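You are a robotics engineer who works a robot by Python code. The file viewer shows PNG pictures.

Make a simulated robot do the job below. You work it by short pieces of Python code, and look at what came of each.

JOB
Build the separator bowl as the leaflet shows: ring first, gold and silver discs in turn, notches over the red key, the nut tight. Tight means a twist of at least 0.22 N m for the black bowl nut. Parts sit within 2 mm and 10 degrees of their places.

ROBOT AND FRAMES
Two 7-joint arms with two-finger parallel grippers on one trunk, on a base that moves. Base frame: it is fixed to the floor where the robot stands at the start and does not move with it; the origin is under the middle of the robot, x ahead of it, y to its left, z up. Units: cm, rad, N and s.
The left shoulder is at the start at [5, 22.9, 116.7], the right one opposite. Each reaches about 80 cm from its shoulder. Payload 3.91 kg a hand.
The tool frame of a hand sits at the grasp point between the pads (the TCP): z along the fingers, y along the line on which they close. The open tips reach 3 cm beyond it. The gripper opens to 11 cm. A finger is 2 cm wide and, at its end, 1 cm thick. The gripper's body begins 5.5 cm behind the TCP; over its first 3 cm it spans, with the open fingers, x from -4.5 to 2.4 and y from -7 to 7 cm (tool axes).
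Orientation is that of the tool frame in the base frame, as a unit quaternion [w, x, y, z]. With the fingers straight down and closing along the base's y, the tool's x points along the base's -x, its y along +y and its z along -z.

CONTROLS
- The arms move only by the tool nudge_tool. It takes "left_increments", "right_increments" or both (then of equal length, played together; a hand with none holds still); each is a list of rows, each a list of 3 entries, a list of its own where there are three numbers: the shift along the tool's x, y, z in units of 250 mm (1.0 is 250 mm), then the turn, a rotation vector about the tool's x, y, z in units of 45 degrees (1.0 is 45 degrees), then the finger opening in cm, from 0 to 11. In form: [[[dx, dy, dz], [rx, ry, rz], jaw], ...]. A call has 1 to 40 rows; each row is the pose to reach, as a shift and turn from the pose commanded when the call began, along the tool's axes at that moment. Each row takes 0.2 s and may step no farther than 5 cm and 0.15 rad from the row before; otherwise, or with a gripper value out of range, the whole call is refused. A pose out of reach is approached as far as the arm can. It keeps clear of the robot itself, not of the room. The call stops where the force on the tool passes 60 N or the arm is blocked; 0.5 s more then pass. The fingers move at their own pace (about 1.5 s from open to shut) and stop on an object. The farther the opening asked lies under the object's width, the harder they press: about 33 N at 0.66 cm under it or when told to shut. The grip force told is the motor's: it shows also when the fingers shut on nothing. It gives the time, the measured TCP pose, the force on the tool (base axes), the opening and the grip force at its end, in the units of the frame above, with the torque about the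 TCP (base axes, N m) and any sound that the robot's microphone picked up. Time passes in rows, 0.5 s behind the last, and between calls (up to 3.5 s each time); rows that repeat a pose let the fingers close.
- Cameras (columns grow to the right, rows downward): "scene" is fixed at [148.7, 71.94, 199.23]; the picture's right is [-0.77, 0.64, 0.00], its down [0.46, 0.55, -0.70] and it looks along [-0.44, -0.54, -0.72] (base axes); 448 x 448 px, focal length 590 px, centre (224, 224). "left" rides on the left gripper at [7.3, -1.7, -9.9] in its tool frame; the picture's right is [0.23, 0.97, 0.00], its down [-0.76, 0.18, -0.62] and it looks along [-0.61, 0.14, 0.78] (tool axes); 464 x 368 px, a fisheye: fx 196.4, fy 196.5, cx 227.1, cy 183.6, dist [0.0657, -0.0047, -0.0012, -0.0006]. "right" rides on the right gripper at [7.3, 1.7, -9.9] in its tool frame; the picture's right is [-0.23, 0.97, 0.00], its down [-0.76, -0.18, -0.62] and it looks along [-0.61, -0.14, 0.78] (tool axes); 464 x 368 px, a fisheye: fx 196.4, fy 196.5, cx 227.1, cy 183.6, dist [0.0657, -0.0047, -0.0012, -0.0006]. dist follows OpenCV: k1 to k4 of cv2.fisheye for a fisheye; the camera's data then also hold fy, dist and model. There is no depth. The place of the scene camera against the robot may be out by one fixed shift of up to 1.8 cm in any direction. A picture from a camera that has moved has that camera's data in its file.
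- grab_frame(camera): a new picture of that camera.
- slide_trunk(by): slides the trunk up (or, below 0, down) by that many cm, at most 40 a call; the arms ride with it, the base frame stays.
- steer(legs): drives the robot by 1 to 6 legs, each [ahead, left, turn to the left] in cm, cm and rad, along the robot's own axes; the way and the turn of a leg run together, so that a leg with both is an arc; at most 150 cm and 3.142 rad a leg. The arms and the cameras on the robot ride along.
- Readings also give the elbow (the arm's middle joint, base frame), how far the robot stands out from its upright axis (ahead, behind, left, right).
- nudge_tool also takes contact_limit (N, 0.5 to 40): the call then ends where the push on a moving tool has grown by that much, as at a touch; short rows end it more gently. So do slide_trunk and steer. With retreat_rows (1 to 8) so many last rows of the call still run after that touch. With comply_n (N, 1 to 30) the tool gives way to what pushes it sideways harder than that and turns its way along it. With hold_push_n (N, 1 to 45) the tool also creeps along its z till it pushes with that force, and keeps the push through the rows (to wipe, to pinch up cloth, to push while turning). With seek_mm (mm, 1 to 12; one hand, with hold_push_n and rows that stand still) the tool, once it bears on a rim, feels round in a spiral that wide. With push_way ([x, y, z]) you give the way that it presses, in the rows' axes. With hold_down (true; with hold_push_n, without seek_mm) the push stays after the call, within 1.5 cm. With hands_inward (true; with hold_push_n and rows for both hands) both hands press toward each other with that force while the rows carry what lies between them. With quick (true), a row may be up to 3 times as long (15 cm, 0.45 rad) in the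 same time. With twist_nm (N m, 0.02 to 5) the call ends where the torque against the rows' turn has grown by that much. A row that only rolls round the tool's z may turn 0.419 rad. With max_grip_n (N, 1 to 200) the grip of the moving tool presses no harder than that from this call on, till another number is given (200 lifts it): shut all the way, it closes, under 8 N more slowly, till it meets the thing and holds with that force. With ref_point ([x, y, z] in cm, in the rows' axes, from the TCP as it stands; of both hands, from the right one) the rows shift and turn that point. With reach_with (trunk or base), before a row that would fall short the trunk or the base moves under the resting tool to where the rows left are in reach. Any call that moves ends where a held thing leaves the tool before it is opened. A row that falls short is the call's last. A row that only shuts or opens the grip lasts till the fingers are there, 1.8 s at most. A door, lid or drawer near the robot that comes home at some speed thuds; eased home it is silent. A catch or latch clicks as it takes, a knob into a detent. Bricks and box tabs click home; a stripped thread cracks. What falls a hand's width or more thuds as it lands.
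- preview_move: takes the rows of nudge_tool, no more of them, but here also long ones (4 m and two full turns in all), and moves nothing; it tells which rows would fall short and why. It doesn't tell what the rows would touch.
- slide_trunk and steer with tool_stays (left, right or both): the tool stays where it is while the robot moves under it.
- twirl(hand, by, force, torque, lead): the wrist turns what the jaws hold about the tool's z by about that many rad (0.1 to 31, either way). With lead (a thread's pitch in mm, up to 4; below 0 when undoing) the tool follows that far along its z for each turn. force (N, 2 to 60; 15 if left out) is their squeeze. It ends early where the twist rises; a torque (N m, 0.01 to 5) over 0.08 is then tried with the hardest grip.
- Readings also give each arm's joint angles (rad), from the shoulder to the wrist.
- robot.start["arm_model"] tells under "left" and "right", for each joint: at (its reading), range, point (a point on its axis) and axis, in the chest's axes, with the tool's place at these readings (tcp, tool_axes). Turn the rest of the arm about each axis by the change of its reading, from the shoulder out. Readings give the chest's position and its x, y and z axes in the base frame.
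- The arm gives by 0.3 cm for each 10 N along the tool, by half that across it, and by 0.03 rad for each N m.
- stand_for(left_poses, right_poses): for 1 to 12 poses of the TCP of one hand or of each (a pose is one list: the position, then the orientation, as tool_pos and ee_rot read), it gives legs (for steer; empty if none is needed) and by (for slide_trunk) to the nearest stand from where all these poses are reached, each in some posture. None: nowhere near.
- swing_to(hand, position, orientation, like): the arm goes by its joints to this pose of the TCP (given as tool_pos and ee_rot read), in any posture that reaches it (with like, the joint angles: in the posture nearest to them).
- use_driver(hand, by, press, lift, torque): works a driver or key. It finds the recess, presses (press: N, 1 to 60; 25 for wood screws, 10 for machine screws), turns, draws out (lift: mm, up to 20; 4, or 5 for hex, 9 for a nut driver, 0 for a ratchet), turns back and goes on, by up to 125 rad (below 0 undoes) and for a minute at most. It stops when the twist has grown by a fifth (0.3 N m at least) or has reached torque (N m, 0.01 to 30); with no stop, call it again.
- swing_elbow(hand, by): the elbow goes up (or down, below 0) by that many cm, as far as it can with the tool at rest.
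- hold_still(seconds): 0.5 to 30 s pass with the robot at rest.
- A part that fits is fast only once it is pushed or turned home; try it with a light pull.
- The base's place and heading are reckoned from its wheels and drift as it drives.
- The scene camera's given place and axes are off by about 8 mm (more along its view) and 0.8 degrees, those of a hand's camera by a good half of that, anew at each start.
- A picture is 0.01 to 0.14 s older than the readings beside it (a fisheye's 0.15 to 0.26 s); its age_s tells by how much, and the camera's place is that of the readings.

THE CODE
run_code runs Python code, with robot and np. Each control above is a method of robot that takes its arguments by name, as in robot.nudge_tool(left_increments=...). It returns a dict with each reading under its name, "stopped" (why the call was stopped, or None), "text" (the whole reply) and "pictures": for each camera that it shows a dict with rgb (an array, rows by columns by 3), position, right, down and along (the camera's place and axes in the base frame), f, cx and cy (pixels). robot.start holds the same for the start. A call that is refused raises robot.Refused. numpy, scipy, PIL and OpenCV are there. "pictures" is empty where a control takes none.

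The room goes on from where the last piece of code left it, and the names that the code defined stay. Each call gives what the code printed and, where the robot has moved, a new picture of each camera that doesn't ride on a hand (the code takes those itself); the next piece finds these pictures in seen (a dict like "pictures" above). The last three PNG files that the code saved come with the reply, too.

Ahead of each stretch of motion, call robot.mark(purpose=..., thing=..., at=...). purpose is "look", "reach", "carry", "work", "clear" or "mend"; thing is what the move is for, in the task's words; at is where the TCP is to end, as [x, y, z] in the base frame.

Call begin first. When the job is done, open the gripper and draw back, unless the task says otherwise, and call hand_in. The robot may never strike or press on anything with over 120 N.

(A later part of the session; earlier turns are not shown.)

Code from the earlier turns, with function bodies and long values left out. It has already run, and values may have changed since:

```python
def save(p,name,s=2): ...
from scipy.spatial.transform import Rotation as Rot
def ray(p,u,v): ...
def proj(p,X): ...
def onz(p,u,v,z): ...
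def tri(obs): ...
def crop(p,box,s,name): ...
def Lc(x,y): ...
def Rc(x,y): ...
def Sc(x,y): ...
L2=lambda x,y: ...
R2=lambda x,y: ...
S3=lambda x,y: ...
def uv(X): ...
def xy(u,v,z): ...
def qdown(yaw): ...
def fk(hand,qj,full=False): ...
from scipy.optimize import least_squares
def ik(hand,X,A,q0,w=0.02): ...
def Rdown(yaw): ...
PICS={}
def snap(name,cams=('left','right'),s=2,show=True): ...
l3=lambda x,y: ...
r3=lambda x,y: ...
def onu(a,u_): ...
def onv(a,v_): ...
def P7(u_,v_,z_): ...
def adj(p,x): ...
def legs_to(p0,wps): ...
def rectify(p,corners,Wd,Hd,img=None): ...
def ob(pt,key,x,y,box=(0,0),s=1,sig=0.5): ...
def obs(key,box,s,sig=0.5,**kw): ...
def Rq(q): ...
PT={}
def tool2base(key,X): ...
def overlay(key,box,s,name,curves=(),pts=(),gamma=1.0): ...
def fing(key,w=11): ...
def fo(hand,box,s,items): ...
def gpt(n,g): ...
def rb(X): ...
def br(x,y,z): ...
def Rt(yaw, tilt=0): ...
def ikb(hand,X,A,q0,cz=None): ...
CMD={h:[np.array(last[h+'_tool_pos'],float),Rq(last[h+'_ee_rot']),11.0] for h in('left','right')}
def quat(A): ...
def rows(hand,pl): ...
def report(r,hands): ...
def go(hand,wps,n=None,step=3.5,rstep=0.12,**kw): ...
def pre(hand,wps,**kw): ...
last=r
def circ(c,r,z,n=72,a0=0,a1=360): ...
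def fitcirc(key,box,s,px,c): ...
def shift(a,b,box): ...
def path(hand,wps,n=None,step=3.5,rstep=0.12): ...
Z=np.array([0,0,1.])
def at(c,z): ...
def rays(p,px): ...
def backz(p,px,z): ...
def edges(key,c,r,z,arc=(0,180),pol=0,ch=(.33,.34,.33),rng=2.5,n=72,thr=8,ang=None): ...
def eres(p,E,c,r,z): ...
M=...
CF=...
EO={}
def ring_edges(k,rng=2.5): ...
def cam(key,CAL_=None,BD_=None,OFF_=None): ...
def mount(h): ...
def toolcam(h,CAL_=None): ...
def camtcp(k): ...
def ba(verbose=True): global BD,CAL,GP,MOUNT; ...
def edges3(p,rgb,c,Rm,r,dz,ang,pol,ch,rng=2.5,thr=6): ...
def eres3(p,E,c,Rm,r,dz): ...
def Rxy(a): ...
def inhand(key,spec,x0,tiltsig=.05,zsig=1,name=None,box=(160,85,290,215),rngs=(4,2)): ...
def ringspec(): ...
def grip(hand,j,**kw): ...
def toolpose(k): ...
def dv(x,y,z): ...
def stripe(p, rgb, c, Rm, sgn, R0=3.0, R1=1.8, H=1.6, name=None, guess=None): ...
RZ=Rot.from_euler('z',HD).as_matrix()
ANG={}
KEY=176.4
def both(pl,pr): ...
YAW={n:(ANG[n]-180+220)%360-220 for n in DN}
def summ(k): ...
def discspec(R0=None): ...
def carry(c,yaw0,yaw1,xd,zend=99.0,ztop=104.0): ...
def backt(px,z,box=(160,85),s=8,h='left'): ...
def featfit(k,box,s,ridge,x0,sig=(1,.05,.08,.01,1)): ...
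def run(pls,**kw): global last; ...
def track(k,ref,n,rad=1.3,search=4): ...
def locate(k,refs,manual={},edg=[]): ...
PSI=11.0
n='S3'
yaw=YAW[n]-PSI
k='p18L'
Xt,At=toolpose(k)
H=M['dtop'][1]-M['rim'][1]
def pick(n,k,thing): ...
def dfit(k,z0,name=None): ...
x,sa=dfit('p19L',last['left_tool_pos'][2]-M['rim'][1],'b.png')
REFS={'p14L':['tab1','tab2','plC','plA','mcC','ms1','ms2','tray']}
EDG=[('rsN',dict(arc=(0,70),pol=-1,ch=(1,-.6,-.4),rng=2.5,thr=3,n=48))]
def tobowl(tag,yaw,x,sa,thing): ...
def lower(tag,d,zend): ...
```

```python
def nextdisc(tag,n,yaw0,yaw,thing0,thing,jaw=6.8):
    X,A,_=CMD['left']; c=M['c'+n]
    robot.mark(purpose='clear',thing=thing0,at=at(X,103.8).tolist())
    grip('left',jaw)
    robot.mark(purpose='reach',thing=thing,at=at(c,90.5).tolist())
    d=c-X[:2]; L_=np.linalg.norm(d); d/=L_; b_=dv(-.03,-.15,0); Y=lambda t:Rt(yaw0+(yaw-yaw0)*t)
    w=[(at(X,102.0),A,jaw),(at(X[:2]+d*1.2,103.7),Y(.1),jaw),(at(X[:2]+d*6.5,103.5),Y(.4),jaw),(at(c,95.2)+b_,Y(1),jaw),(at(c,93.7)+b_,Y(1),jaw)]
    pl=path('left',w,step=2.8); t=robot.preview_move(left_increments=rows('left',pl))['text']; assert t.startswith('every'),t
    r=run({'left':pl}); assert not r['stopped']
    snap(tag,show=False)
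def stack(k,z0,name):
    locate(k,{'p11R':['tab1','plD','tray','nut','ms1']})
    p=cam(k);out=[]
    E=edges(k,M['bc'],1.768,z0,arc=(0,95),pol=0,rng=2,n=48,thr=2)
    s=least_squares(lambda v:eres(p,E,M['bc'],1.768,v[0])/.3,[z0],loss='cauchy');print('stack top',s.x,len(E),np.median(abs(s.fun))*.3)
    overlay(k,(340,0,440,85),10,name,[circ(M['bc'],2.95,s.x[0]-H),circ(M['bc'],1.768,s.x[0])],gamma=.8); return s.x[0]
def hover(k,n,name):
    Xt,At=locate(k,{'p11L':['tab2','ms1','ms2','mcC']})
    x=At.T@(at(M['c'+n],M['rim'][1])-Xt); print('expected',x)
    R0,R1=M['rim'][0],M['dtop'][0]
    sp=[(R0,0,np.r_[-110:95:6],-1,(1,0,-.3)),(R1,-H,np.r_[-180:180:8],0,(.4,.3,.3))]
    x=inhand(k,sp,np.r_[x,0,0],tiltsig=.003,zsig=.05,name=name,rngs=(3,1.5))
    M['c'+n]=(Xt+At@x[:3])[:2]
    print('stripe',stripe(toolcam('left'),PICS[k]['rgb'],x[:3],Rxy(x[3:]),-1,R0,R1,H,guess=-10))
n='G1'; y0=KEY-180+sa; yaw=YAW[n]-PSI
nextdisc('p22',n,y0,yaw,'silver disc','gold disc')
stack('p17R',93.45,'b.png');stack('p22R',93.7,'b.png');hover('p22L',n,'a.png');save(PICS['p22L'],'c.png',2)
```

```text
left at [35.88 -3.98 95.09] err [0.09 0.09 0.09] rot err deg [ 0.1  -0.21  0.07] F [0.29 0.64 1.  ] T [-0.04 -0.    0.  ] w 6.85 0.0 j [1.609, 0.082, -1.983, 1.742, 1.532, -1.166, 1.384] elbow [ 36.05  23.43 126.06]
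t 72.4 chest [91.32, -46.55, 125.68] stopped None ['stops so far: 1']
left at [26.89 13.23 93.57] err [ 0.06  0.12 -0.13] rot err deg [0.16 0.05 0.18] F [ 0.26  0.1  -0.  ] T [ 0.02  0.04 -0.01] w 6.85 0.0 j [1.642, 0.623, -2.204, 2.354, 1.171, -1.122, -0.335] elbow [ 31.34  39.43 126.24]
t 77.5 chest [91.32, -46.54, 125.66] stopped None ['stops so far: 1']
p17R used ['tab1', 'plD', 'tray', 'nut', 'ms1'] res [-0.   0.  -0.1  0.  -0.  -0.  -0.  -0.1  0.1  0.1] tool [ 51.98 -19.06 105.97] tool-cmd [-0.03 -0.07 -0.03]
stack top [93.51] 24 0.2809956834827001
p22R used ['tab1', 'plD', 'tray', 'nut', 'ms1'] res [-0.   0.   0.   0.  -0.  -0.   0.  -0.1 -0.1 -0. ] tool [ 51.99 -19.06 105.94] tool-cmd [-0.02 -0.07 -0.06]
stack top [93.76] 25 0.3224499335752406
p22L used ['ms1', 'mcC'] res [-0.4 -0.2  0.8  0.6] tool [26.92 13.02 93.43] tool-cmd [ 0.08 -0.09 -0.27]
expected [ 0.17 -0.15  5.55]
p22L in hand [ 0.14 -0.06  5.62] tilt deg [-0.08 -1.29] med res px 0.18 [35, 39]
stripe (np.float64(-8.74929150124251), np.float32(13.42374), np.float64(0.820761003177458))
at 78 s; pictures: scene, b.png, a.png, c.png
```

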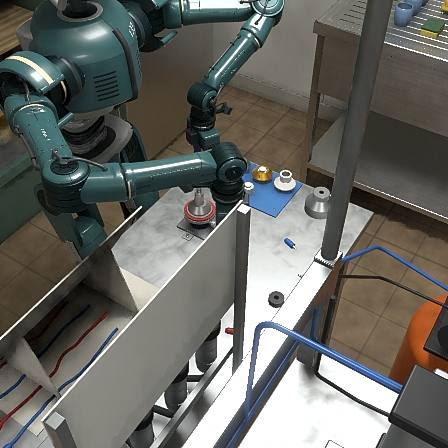

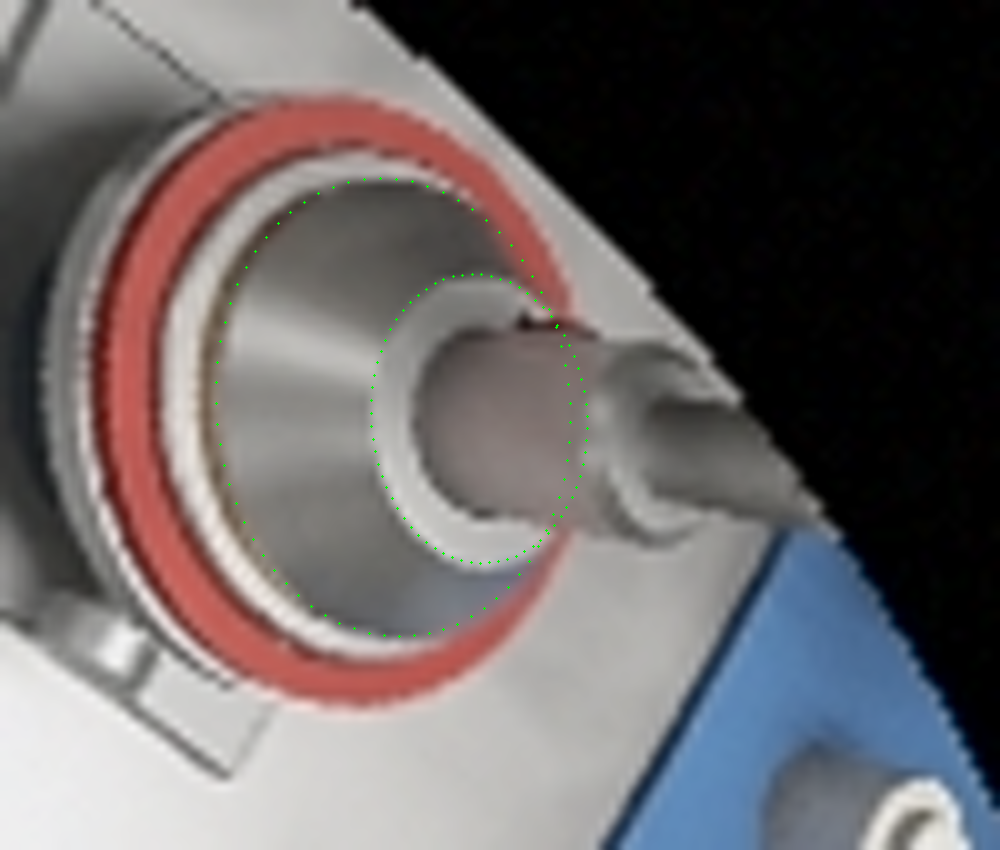

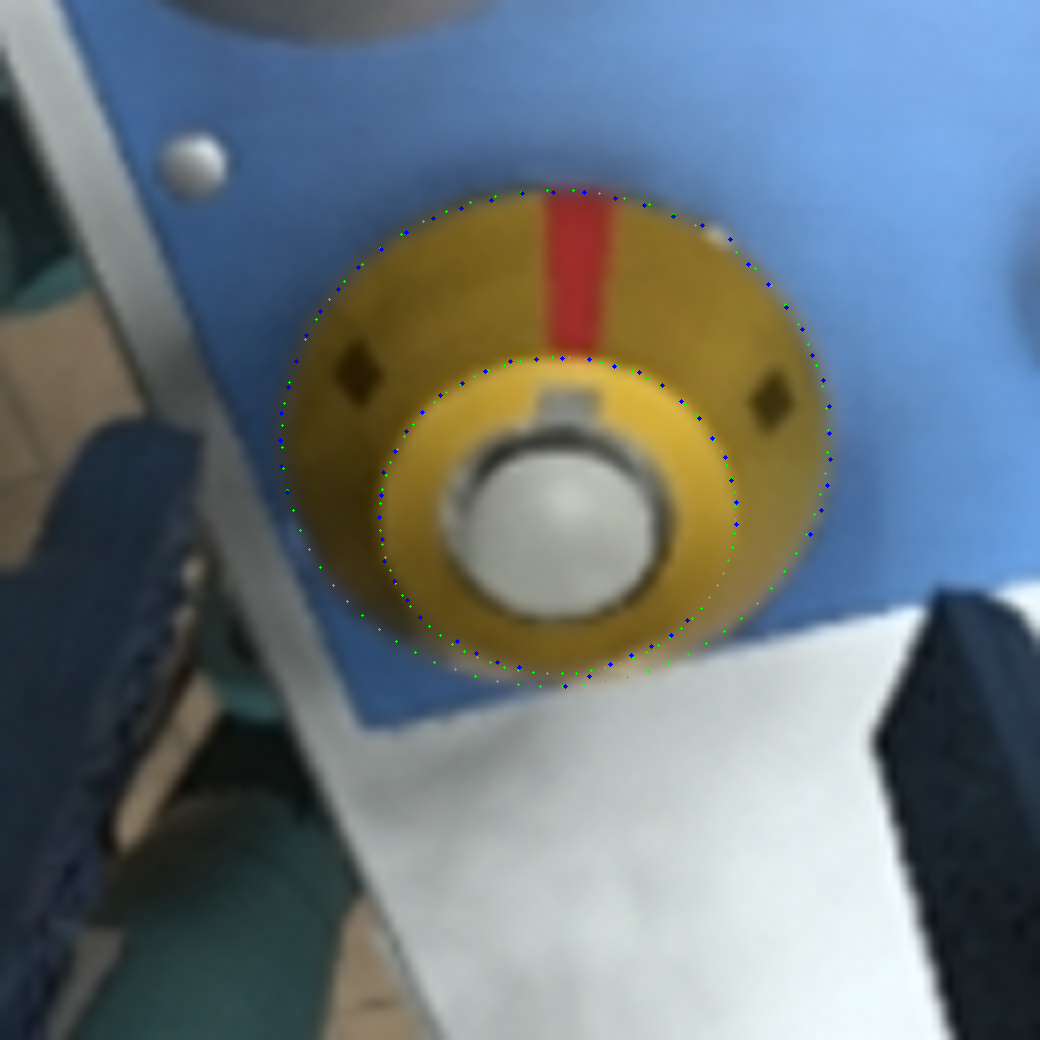

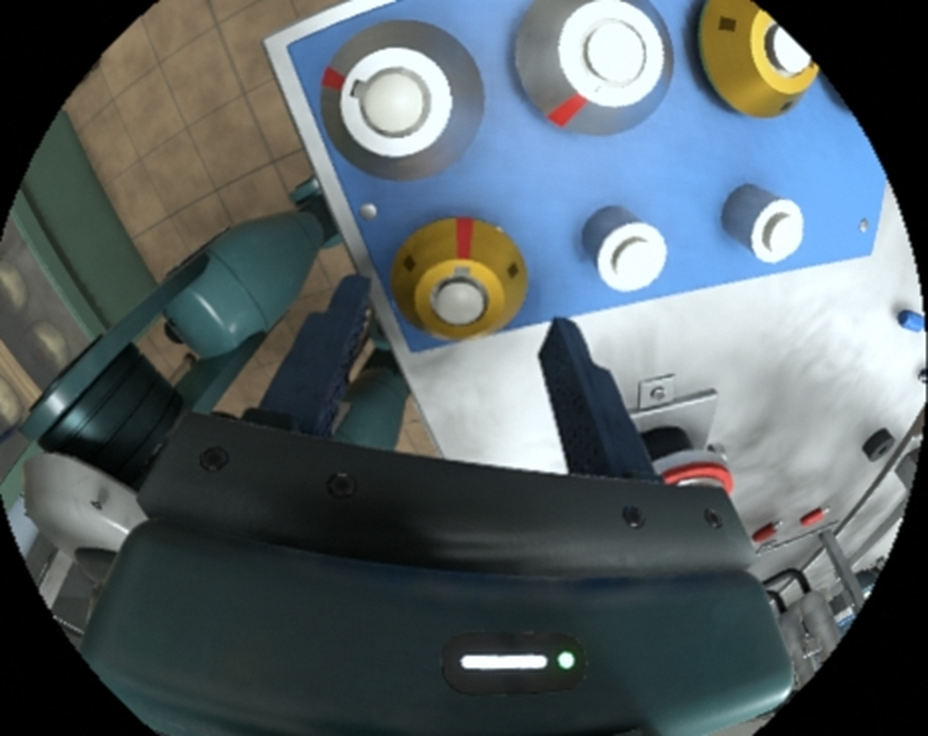

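```python
def pick(n,k,tag,zr=2.65):
    Xt,At=toolpose(k); X,A,j=CMD['left']; d=M['c'+n]-(Xt+At@[0,0,2.4])[:2]
    X1=at(X[:2]+d*.5,M['rim'][1]+zr)
    r=go('left',[(X1+1.8*Z,A,j),(X1,A,j)],n=7,contact_limit=5)
    assert not r['stopped']
    r=grip('left',0,max_grip_n=20); assert 5.6<r['left_width']<6.05
    snap(tag,('left',),show=False)
    z=(r['left_tool_pos'][2]+camtcp(tag+'L')[0][2])/2
    return dfit(tag+'L',z-M['rim'][1],'b.png')
x,sa=pick('G1','p22L','p23')
assert abs(x[0])<.35 and 2<x[2]<2.8
REFS={'p14L':['tab1','tab2','plC','plA','tray']}
s_,x2=tobowl('p24',yaw,x,sa,'gold disc')
```

```text
left at [26.83 13.3  90.23] err [-0.01  0.12 -0.3 ] rot err deg [0.16 0.05 0.18] F [-0.05 -0.85  0.2 ] T [-0.02  0.01 -0.02] w 6.85 0.1 j [1.511, 0.627, -2.197, 2.283, 1.066, -1.126, -0.349] elbow [ 31.06  39.58 122.91]
t 79.4 chest [91.32, -46.54, 125.74] stopped None ['stops so far: 1']
left at [26.83 13.29 90.22] err [-0.02  0.11 -0.31] rot err deg [0.16 0.05 0.18] F [ 0.52 -0.56  0.5 ] T [ 0.05 -0.01  0.01] w 5.82 18.3 j [1.511, 0.625, -2.197, 2.283, 1.066, -1.126, -0.349] elbow [ 31.06  39.58 122.91]
t 80.4 chest [91.32, -46.55, 125.74] stopped None ['stops so far: 1']
p23L in hand [ 0.02 -0.04  2.28] tilt deg [-0.   -0.65] med res px 0.14 [20, 36]
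stripe (np.float64(-8.987218975668611), np.float32(13.65815), np.float64(0.8785909826778217))
left at [35.72 -3.94 98.83] err [ 0.08  0.11 -0.07] rot err deg [-0.26 -0.    0.03] F [-0.38  0.61 -0.5 ] T [-0.04  0.01  0.03] w 5.82 17.9 j [1.562, 0.145, -1.817, 1.789, 1.508, -1.328, 1.433] elbow [ 36.1   25.33 125.02]
t 85.4 chest [91.32, -46.54, 125.74] stopped None ['stops so far: 1']
p24L used ['tab1', 'tab2', 'plC', 'plA'] res [-0.5  0.1 -0.   0.2 -0.  -0.1  0.1 -0.2] tool [35.65 -3.9  99.01] tool-cmd [0.02 0.15 0.11]
p24L in hand [ 0.03 -0.04  2.29] tilt deg [0. 0.] med res px 0.15 [13, 36]
stripe (np.float64(-8.947013324026443), np.float32(13.633735), np.float64(0.8842628702396284))
spindle in tool [-0.09 -0.08  0.7 ] hole [ 0.02 -0.04] [ 0.03 -0.04] key -8.999462419331088 notch -8.987218975668611 -8.947013324026443 sp px [555.12 840.95]
at 85 s; pictures: scene, b.png, a.png
```

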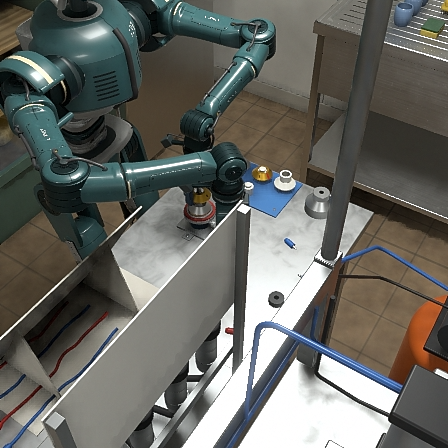

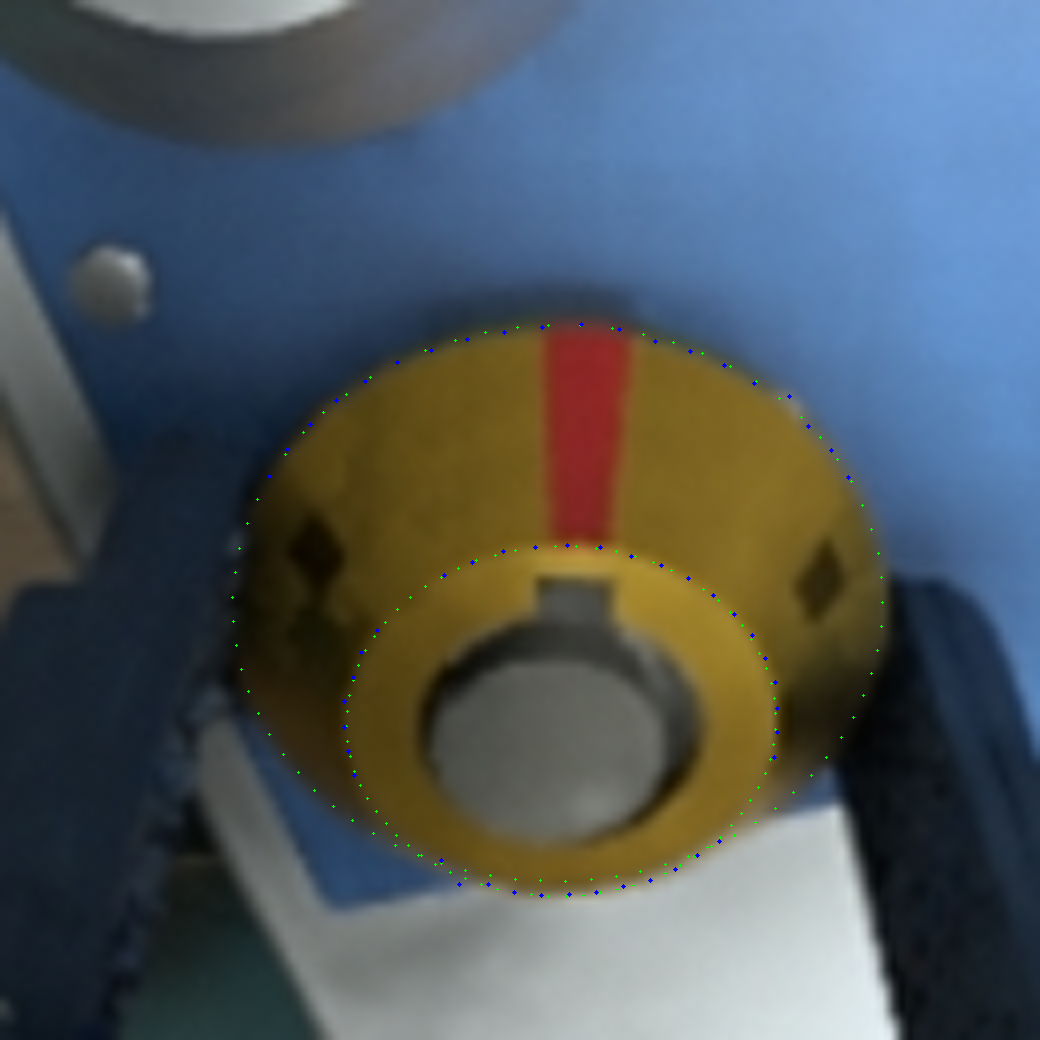

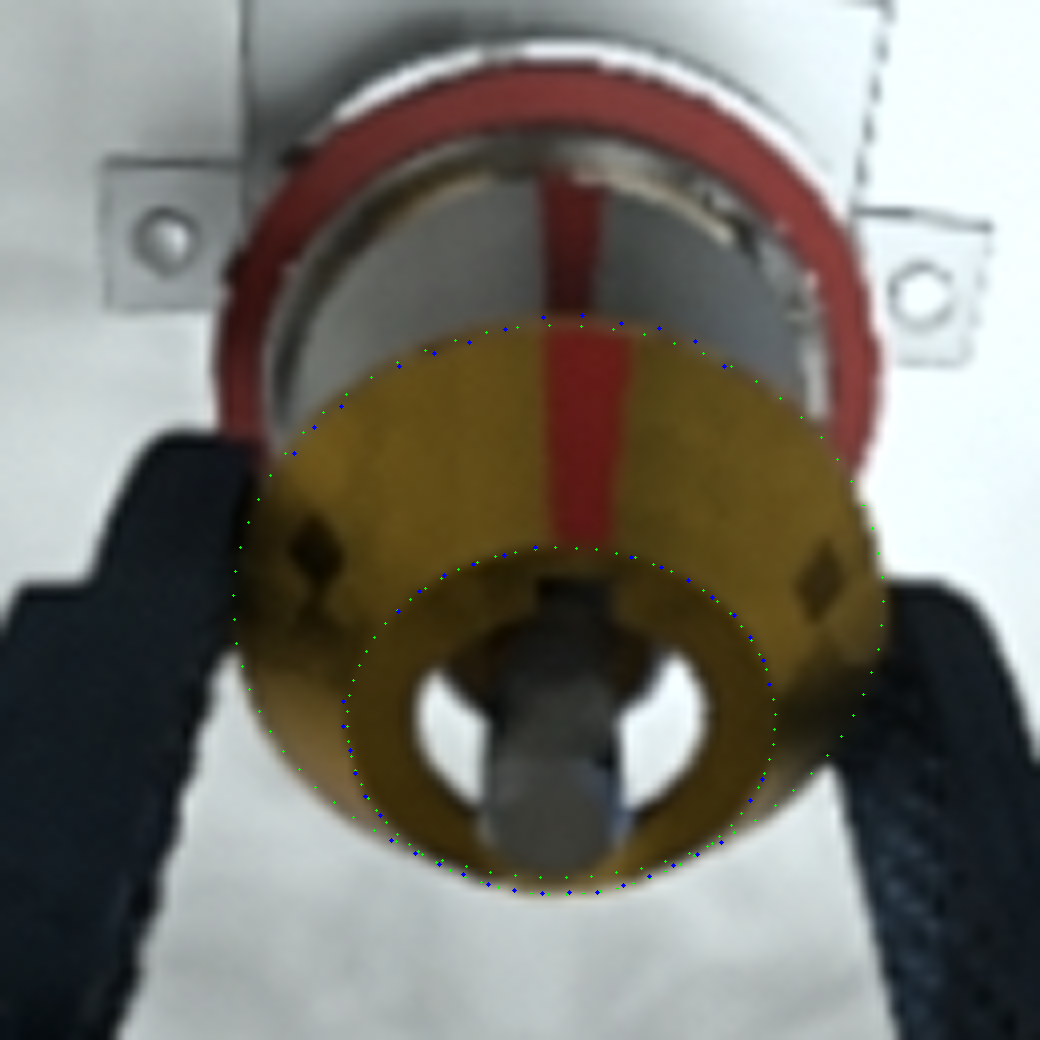

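```python
r=lower('p25',(s_-x[:3])[:2]*.5,95.36)
```

```text
left at [35.68 -4.02 95.41] err [-0.01  0.06  0.05] rot err deg [-0.1  -0.05 -0.05] F [ 1.44 -1.19  5.5 ] T [ 0.04 -0.03 -0.01] w 5.84 18.6 j [1.511, 0.126, -1.876, 1.751, 1.45, -1.272, 1.431] elbow [ 35.82  24.79 123.17]
t 87.6 chest [91.46, -46.59, 125.89] stopped None ['stops so far: 1']
at 88 s; pictures: scene, a.png
```

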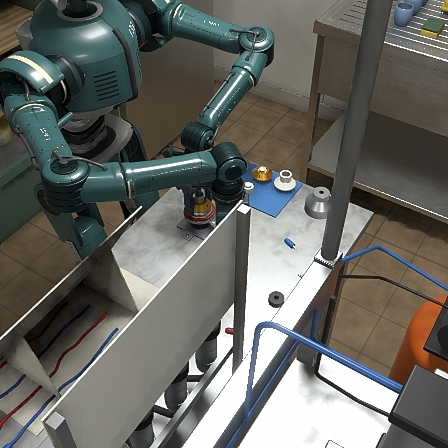

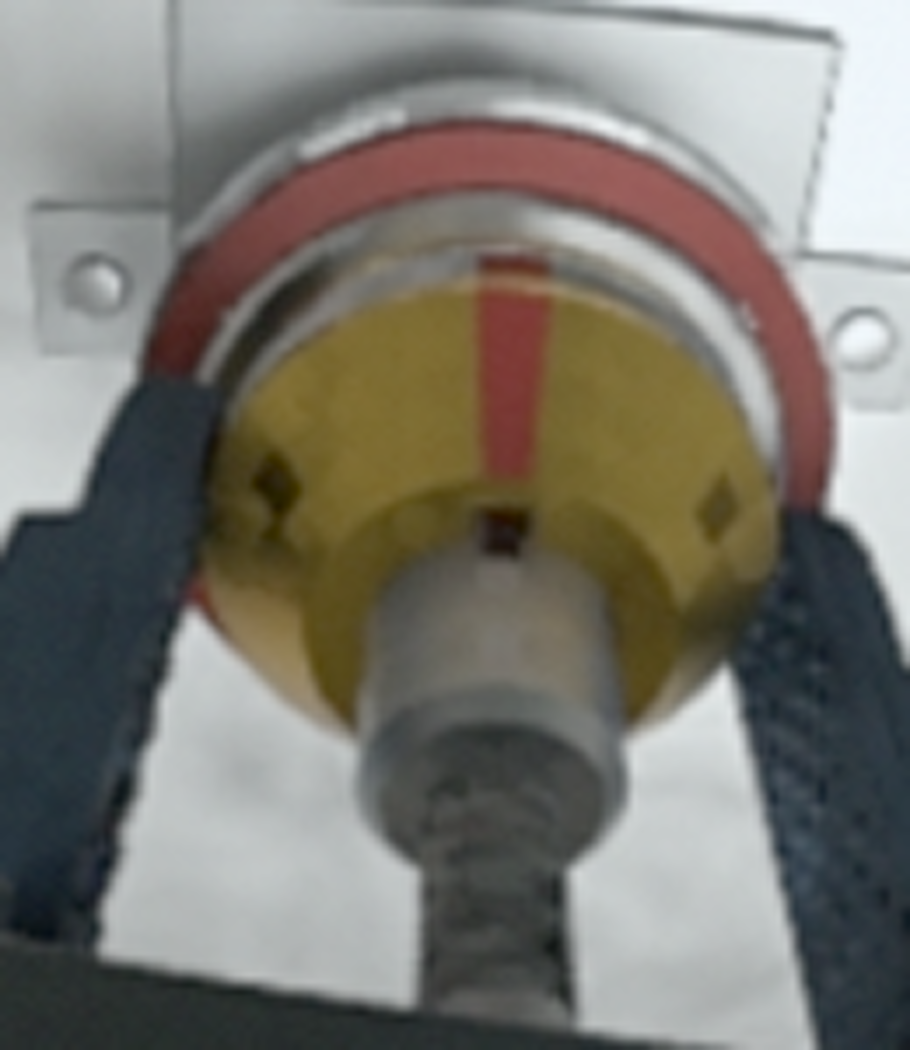

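```python
n='S2'; y0=KEY-180+sa; yaw=YAW[n]-PSI
nextdisc('p26',n,y0,yaw,'gold disc','silver disc')
stack('p26R',94.0,'b.png');hover('p26L',n,'a.png');save(PICS['p26L'],'c.png',2)
```

```text
left at [35.69 -4.   95.4 ] err [0.   0.08 0.04] rot err deg [-0.15  0.05 -0.05] F [ 1.08 -0.05  0.5 ] T [-0.01  0.02  0.02] w 6.81 0.1 j [1.511, 0.127, -1.876, 1.751, 1.454, -1.274, 1.429] elbow [ 35.82  24.79 123.17]
t 88.6 chest [91.46, -46.57, 125.87] stopped None ['stops so far: 1']
left at [34.67 20.66 93.49] err [ 0.13  0.26 -0.2 ] rot err deg [ 0.08 -0.08  0.01] F [ 0.57 -0.92  0.6 ] T [-0.03  0.01 -0.05] w 6.81 0.1 j [1.529, 0.932, -2.007, 2.155, 1.274, -1.201, 1.791] elbow [ 25.02  46.72 124.07]
t 92.3 chest [91.48, -46.53, 125.58] stopped None ['stops so far: 1']
p26R used ['tab1', 'plD', 'tray', 'nut', 'ms1'] res [-0.   0.1  0.1  0.1  0.1 -0.   0.   0.1 -0.  -0.4] tool [ 51.99 -19.06 105.95] tool-cmd [-0.02 -0.07 -0.05]
stack top [94.07] 25 0.1628094201520355
p26L used ['ms1'] res [ 0.1 -0.1] tool [34.66 20.64 93.42] tool-cmd [ 0.13  0.24 -0.28]
expected [ 0.14 -0.05  5.54]
p26L in hand [0.09 0.03 5.42] tilt deg [-0.06 -0.02] med res px 0.18 [33, 30]
stripe (np.float64(-12.262940294965006), np.float32(12.539289), np.float64(0.841032706038593))
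at 92 s; pictures: scene, b.png, a.png, c.png
```

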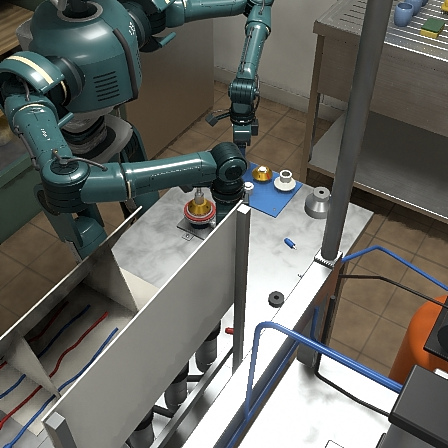

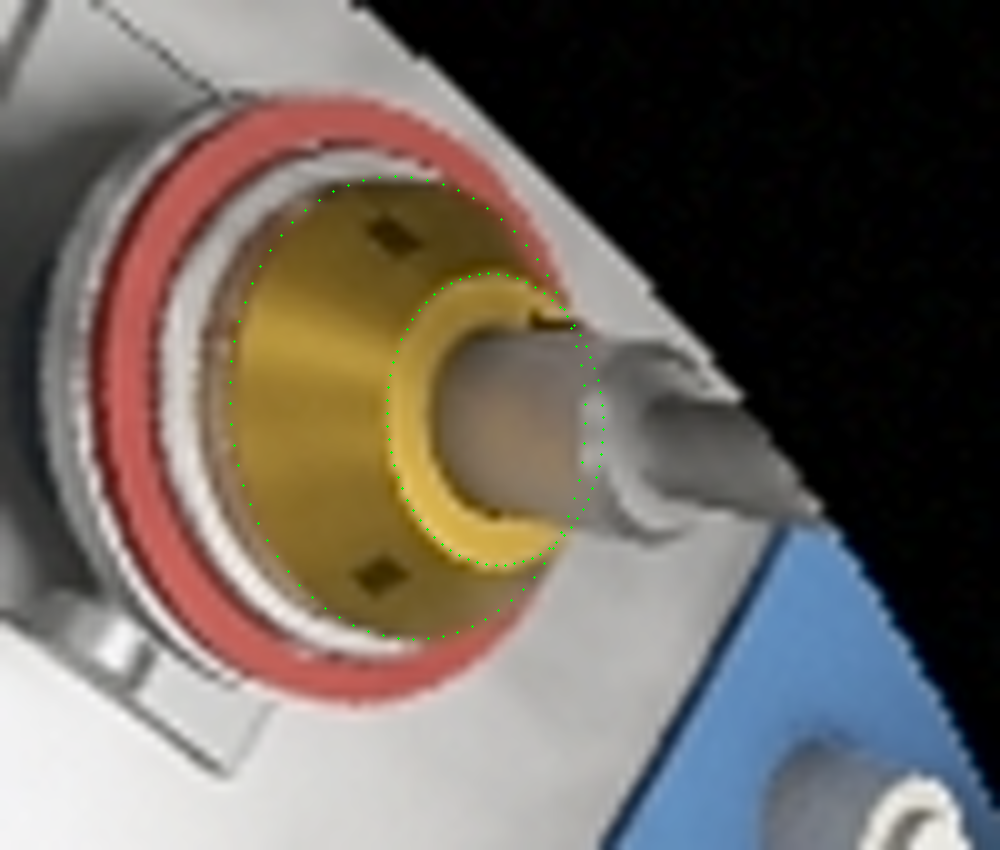

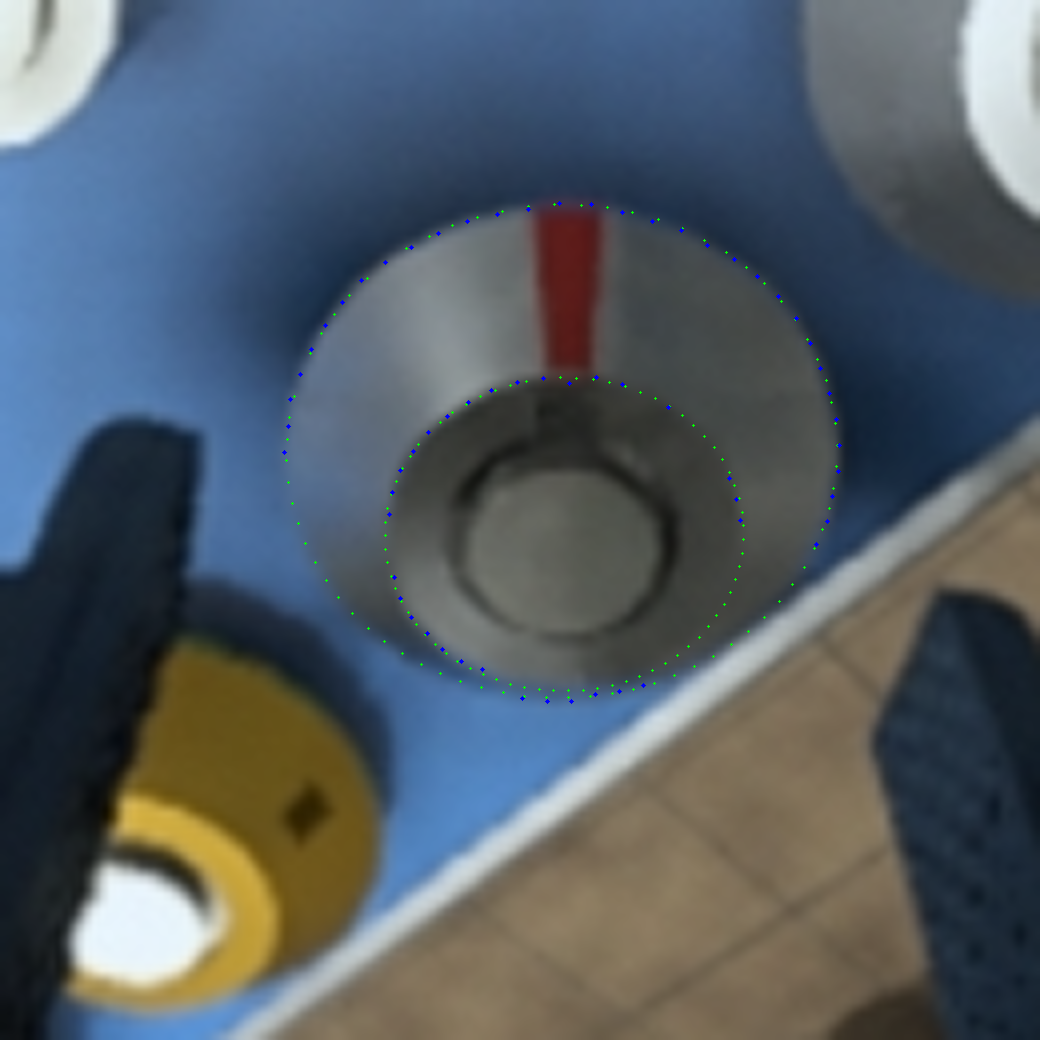

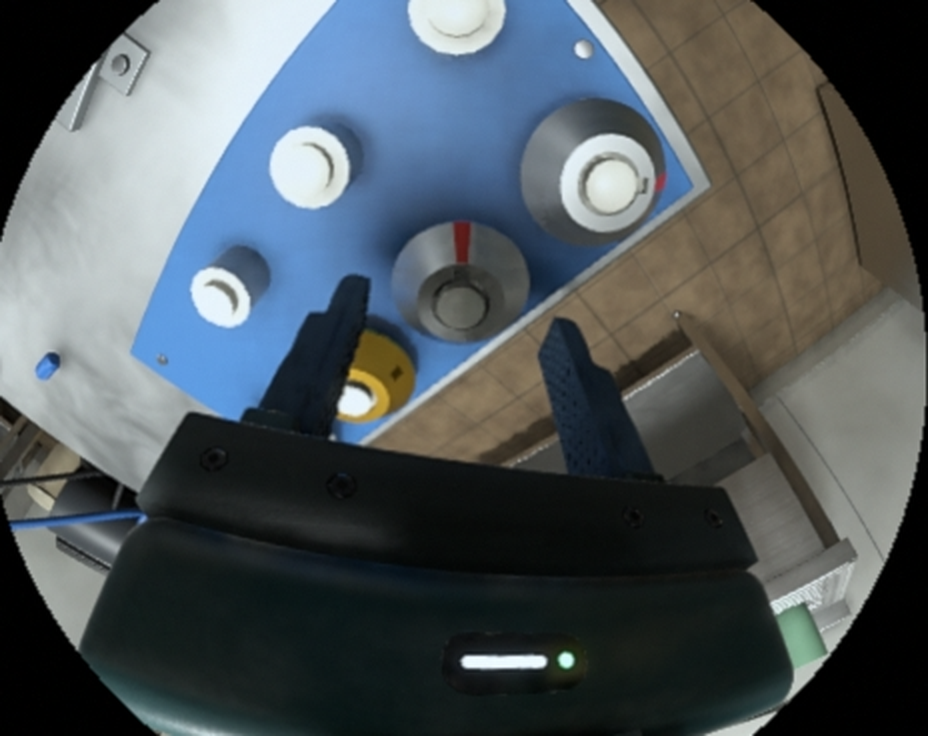

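```python
x,sa=pick('S2','p26L','p27',zr=2.88)
assert abs(x[0])<.35 and 2<x[2]<2.82
s_,x2=tobowl('p28',yaw,x,sa,'silver disc')
```

```text
left at [34.39 20.51 90.57] err [-0.1   0.12 -0.18] rot err deg [ 0.16  0.01 -0.1 ] F [ 0.45 -1.19  0.6 ] T [-0.    0.02 -0.02] w 6.81 0.1 j [1.457, 0.908, -2.028, 2.112, 1.204, -1.152, 1.806] elbow [ 25.44  46.1  122.56]
t 94.2 chest [91.48, -46.53, 125.58] stopped None ['stops so far: 1']
left at [34.4  20.51 90.57] err [-0.09  0.11 -0.18] rot err deg [ 0.16  0.01 -0.1 ] F [ 1.11  0.27 -0.5 ] T [-0.01 -0.04  0.01] w 5.83 18.9 j [1.457, 0.906, -2.026, 2.112, 1.204, -1.152, 1.806] elbow [ 25.44  46.1  122.56]
t 95.2 chest [91.48, -46.53, 125.58] stopped None ['stops so far: 1']
p27L in hand [-0.07 -0.04  2.59] tilt deg [ 0.02 -0.02] med res px 0.17 [20, 31]
stripe (np.float64(-12.038631609339973), np.float32(12.846115), np.float64(0.8850238970397326))
left at [35.57 -3.99 98.65] err [ 0.03  0.04 -0.25] rot err deg [ 0.2  -0.16  0.06] F [-0.6  -0.61 -0.3 ] T [-0.03  0.    0.03] w 5.83 18.8 j [1.576, 0.134, -1.834, 1.789, 1.517, -1.319, 1.391] elbow [ 36.04  25.15 125.28]
t 99.2 chest [91.38, -46.55, 125.88] stopped None ['stops so far: 1']
p28L used ['tab1', 'tab2', 'plC', 'plA'] res [-0.   0.1  0.4 -0.1 -0.3 -0.2  0.  -0.2] tool [35.47 -3.96 98.95] tool-cmd [-0.07  0.07  0.05]
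p28L in hand [-0.07 -0.04  2.61] tilt deg [-0.01  0.04] med res px 0.14 [5, 36]
stripe (np.float64(-11.989200785016465), np.float32(13.35696), np.float64(0.8851361604369595))
spindle in tool [-0.25  0.02  0.7 ] hole [-0.07 -0.04] [-0.07 -0.04] key -11.790244834804431 notch -12.038631609339973 -11.989200785016465 sp px [564.31 863.76]
at 99 s; pictures: scene, b.png, a.png
```

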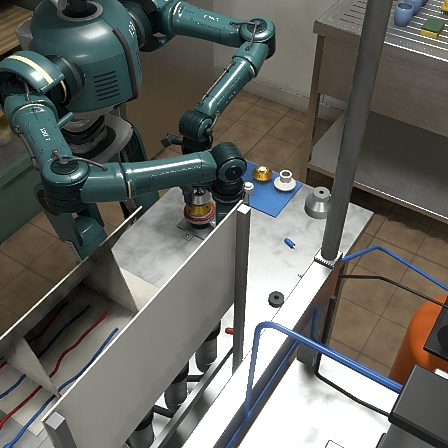

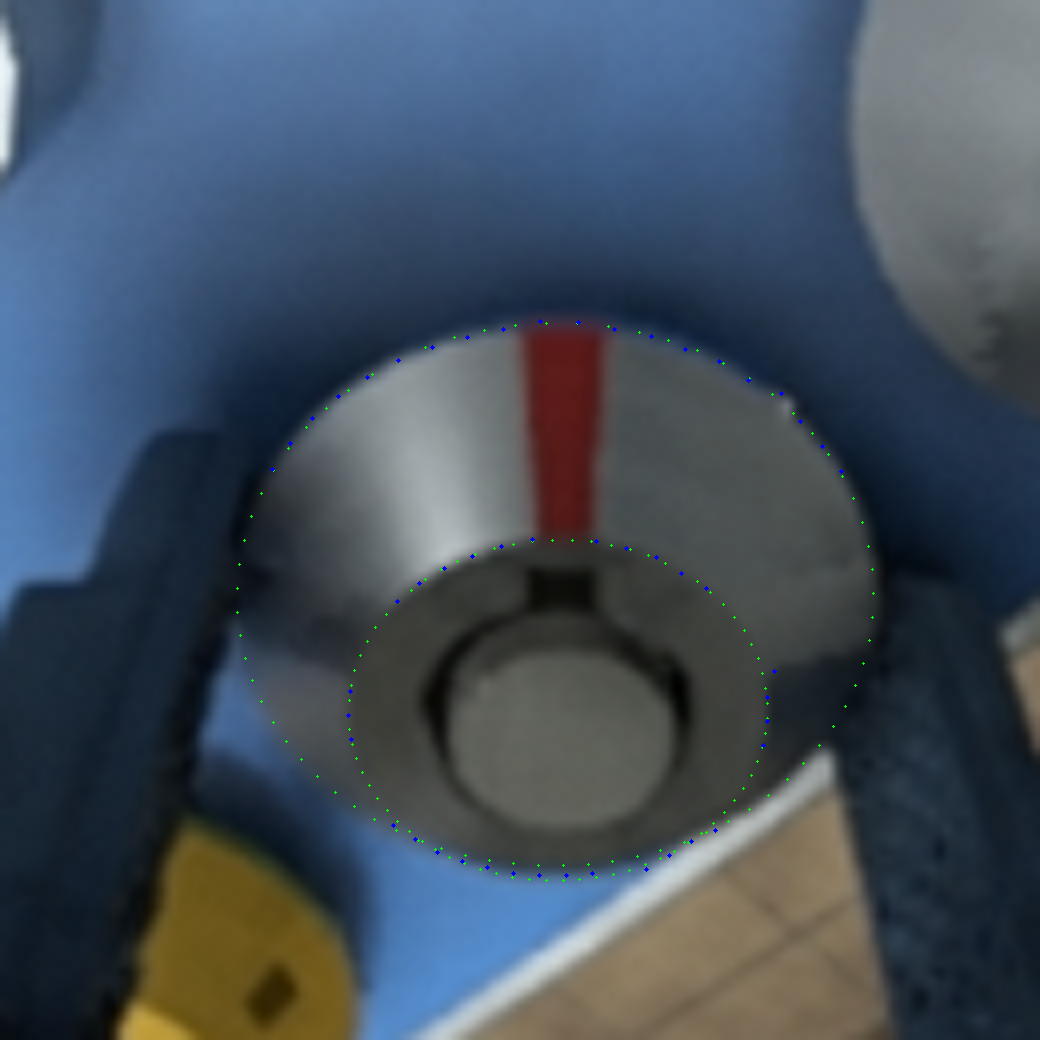

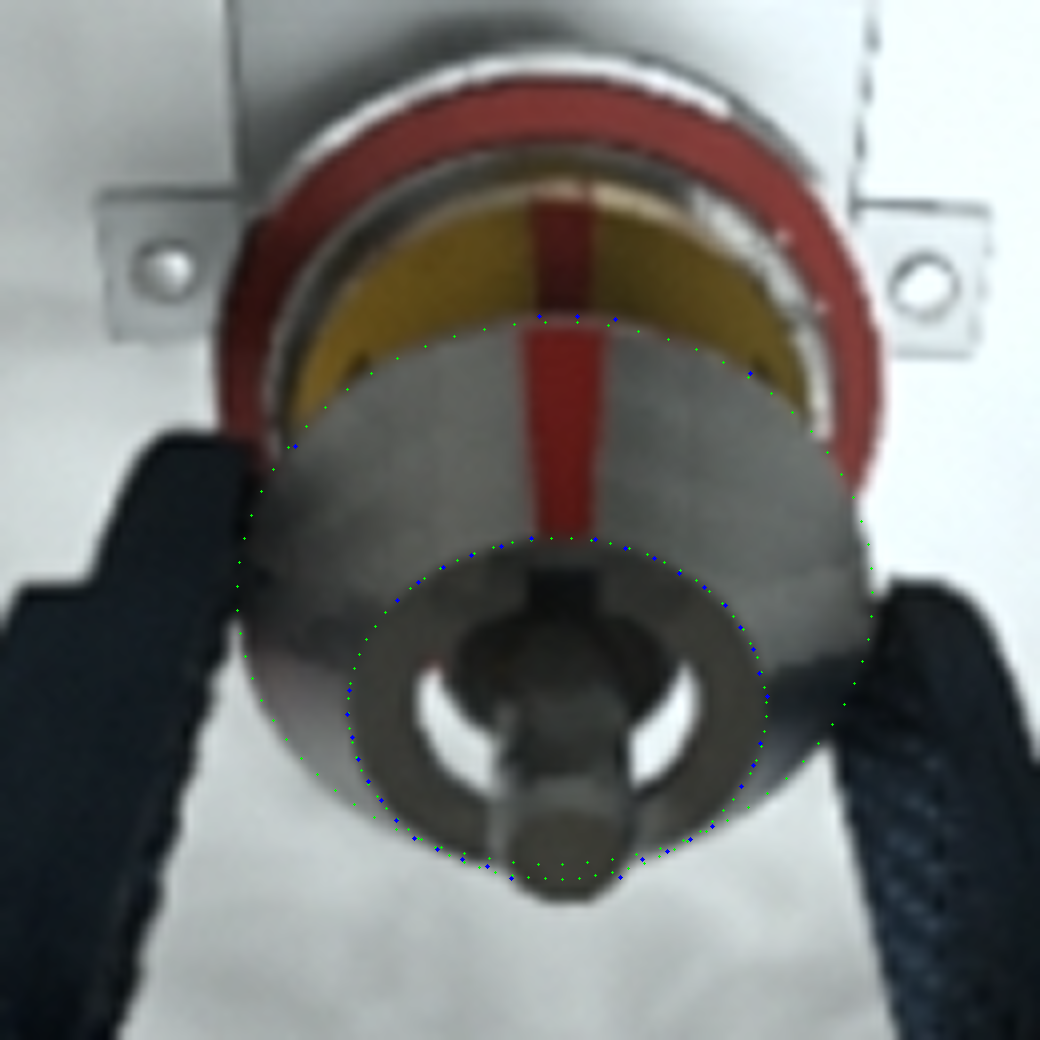

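```python
r=lower('p29',(s_-x[:3])[:2]*.5,95.66)
```

```text
left at [35.63 -3.9  95.69] err [-0.01  0.13  0.03] rot err deg [ 0.26 -0.01  0.15] F [-3.3   0.94  3.5 ] T [0.07 0.08 0.02] w 5.83 18.3 j [1.518, 0.122, -1.874, 1.751, 1.461, -1.281, 1.381] elbow [ 36.3   24.65 123.66]
t 101.4 chest [91.39, -46.6, 125.89] stopped None ['stops so far: 1']
at 101 s; pictures: scene, a.png
```

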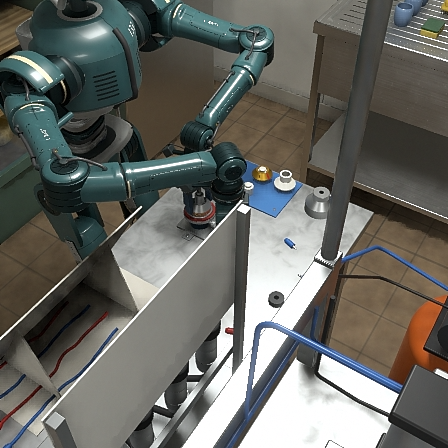

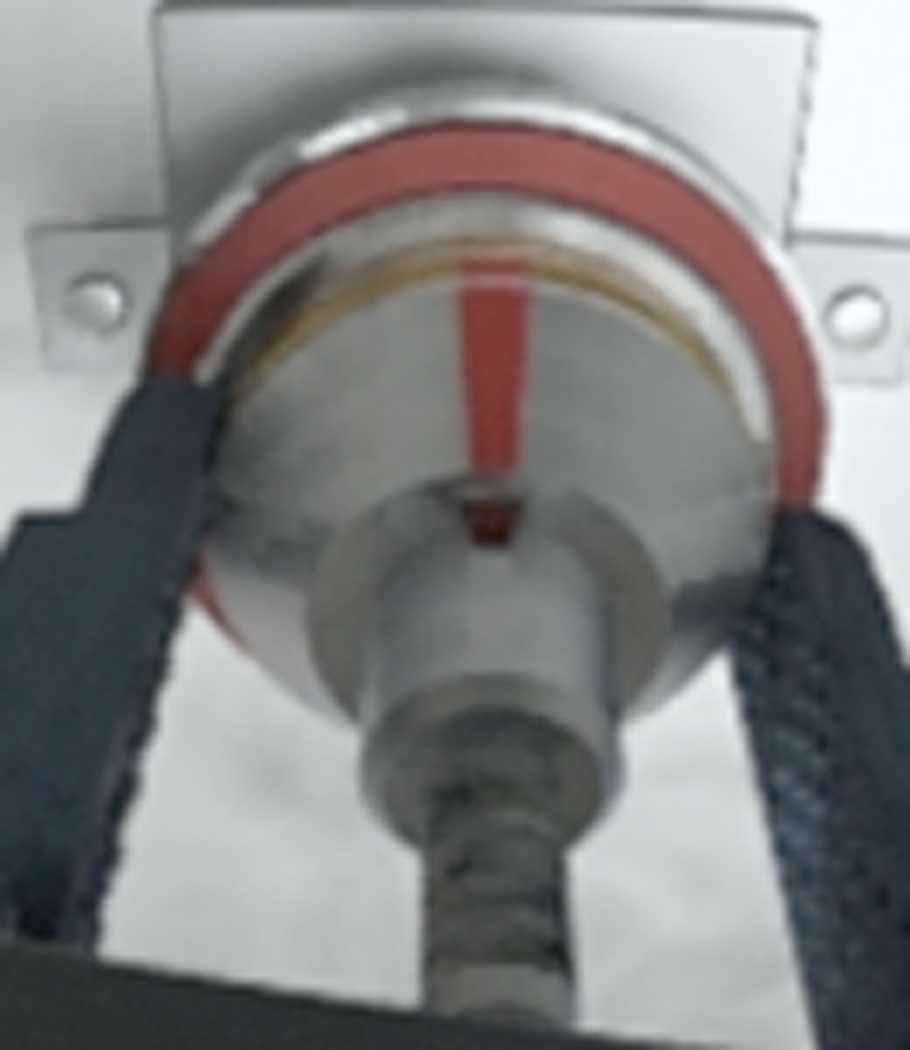

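```python
def nextdisc(tag,n,yaw0,yaw,thing0,thing,jaw=6.8,fr=(0,.1,.4,.7,1),zh=93.7):
    X,A,_=CMD['left']; c=M['c'+n]
    d=c-X[:2]; L_=np.linalg.norm(d); d/=L_; b_=dv(-.03,-.15,0); Y=lambda t:Rt(yaw0+(yaw-yaw0)*t)
    p3=at(X[:2]+d*6.5,103.5); p4=at(c,zh+1.5)+b_; pm=(p3+p4)/2+.8*Z
    w=[(at(X,97.5),A,jaw),(at(X,102.0),Y(fr[0]),jaw),(at(X[:2]+d*1.2,103.7),Y(fr[1]),jaw),(p3,Y(fr[2]),jaw),(pm,Y(fr[3]),jaw),(p4,Y(fr[4]),jaw),(at(c,zh)+b_,Y(1),jaw)]
    j0=CMD['left'][2];CMD['left'][2]=jaw
    pl=path('left',w,step=2.8); t=robot.preview_move(left_increments=rows('left',pl))['text']; assert t.startswith('every'),t
    Rs=Rot.from_matrix([A]+[p[1] for p in pl]); assert (Rs[:-1].inv()*Rs[1:]).magnitude().max()<.149
    robot.mark(purpose='clear',thing=thing0,at=at(X,103.8).tolist())
    grip('left',jaw)
    robot.mark(purpose='reach',thing=thing,at=at(c,90.5).tolist())
    r=run({'left':pl}); assert not r['stopped']
    snap(tag,show=False)
n='G3'; y0=KEY-180+sa; yaw=YAW[n]+5
nextdisc('p30',n,y0,yaw,'silver disc','gold disc',fr=(.12,.2,.4,.7,.97))
stack('p30R',94.35,'b.png');hover('p30L',n,'a.png');save(PICS['p30L'],'c.png',3)
```

```text
left at [35.63 -3.89 95.69] err [-0.01  0.14  0.03] rot err deg [ 0.25 -0.26  0.15] F [-0.23  0.21 -0.4 ] T [-0.01 -0.01  0.  ] w 6.84 0.2 j [1.518, 0.122, -1.874, 1.754, 1.457, -1.281, 1.386] elbow [ 36.3   24.65 123.66]
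t 102.4 chest [91.38, -46.56, 125.88] stopped None ['stops so far: 1']
left at [41.82 20.   93.72] err [0.02 0.06 0.03] rot err deg [0.1  0.05 0.21] F [-0.41  0.07  0.1 ] T [-0.02  0.02 -0.01] w 6.84 0.0 j [1.539, 0.808, -1.965, 1.885, 1.412, -1.185, -2.344] elbow [ 27.88  44.05 124.06]
t 109.2 chest [91.38, -46.55, 125.92] stopped None ['stops so far: 1']
p30R used ['tab1', 'plD', 'tray', 'nut', 'ms1'] res [ 0.1 -0.1  0.1  0.1  0.1  0.   0.1  0.  -0.1 -0.1] tool [ 51.98 -19.08 105.95] tool-cmd [-0.03 -0.08 -0.06]
stack top [94.32] 25 0.2534872887278454
p30L used [] res [] tool [41.82 20.05 93.75] tool-cmd [0.02 0.11 0.06]
expected [-0.   -0.04  5.88]
p30L in hand [ 0.02 -0.11  5.86] tilt deg [-0.06 -0.03] med res px 0.18 [35, 31]
stripe (np.float64(6.60432862769747), np.float32(12.874941), np.float64(0.8088627331062075))
at 109 s; pictures: scene, b.png, a.png, c.png
```

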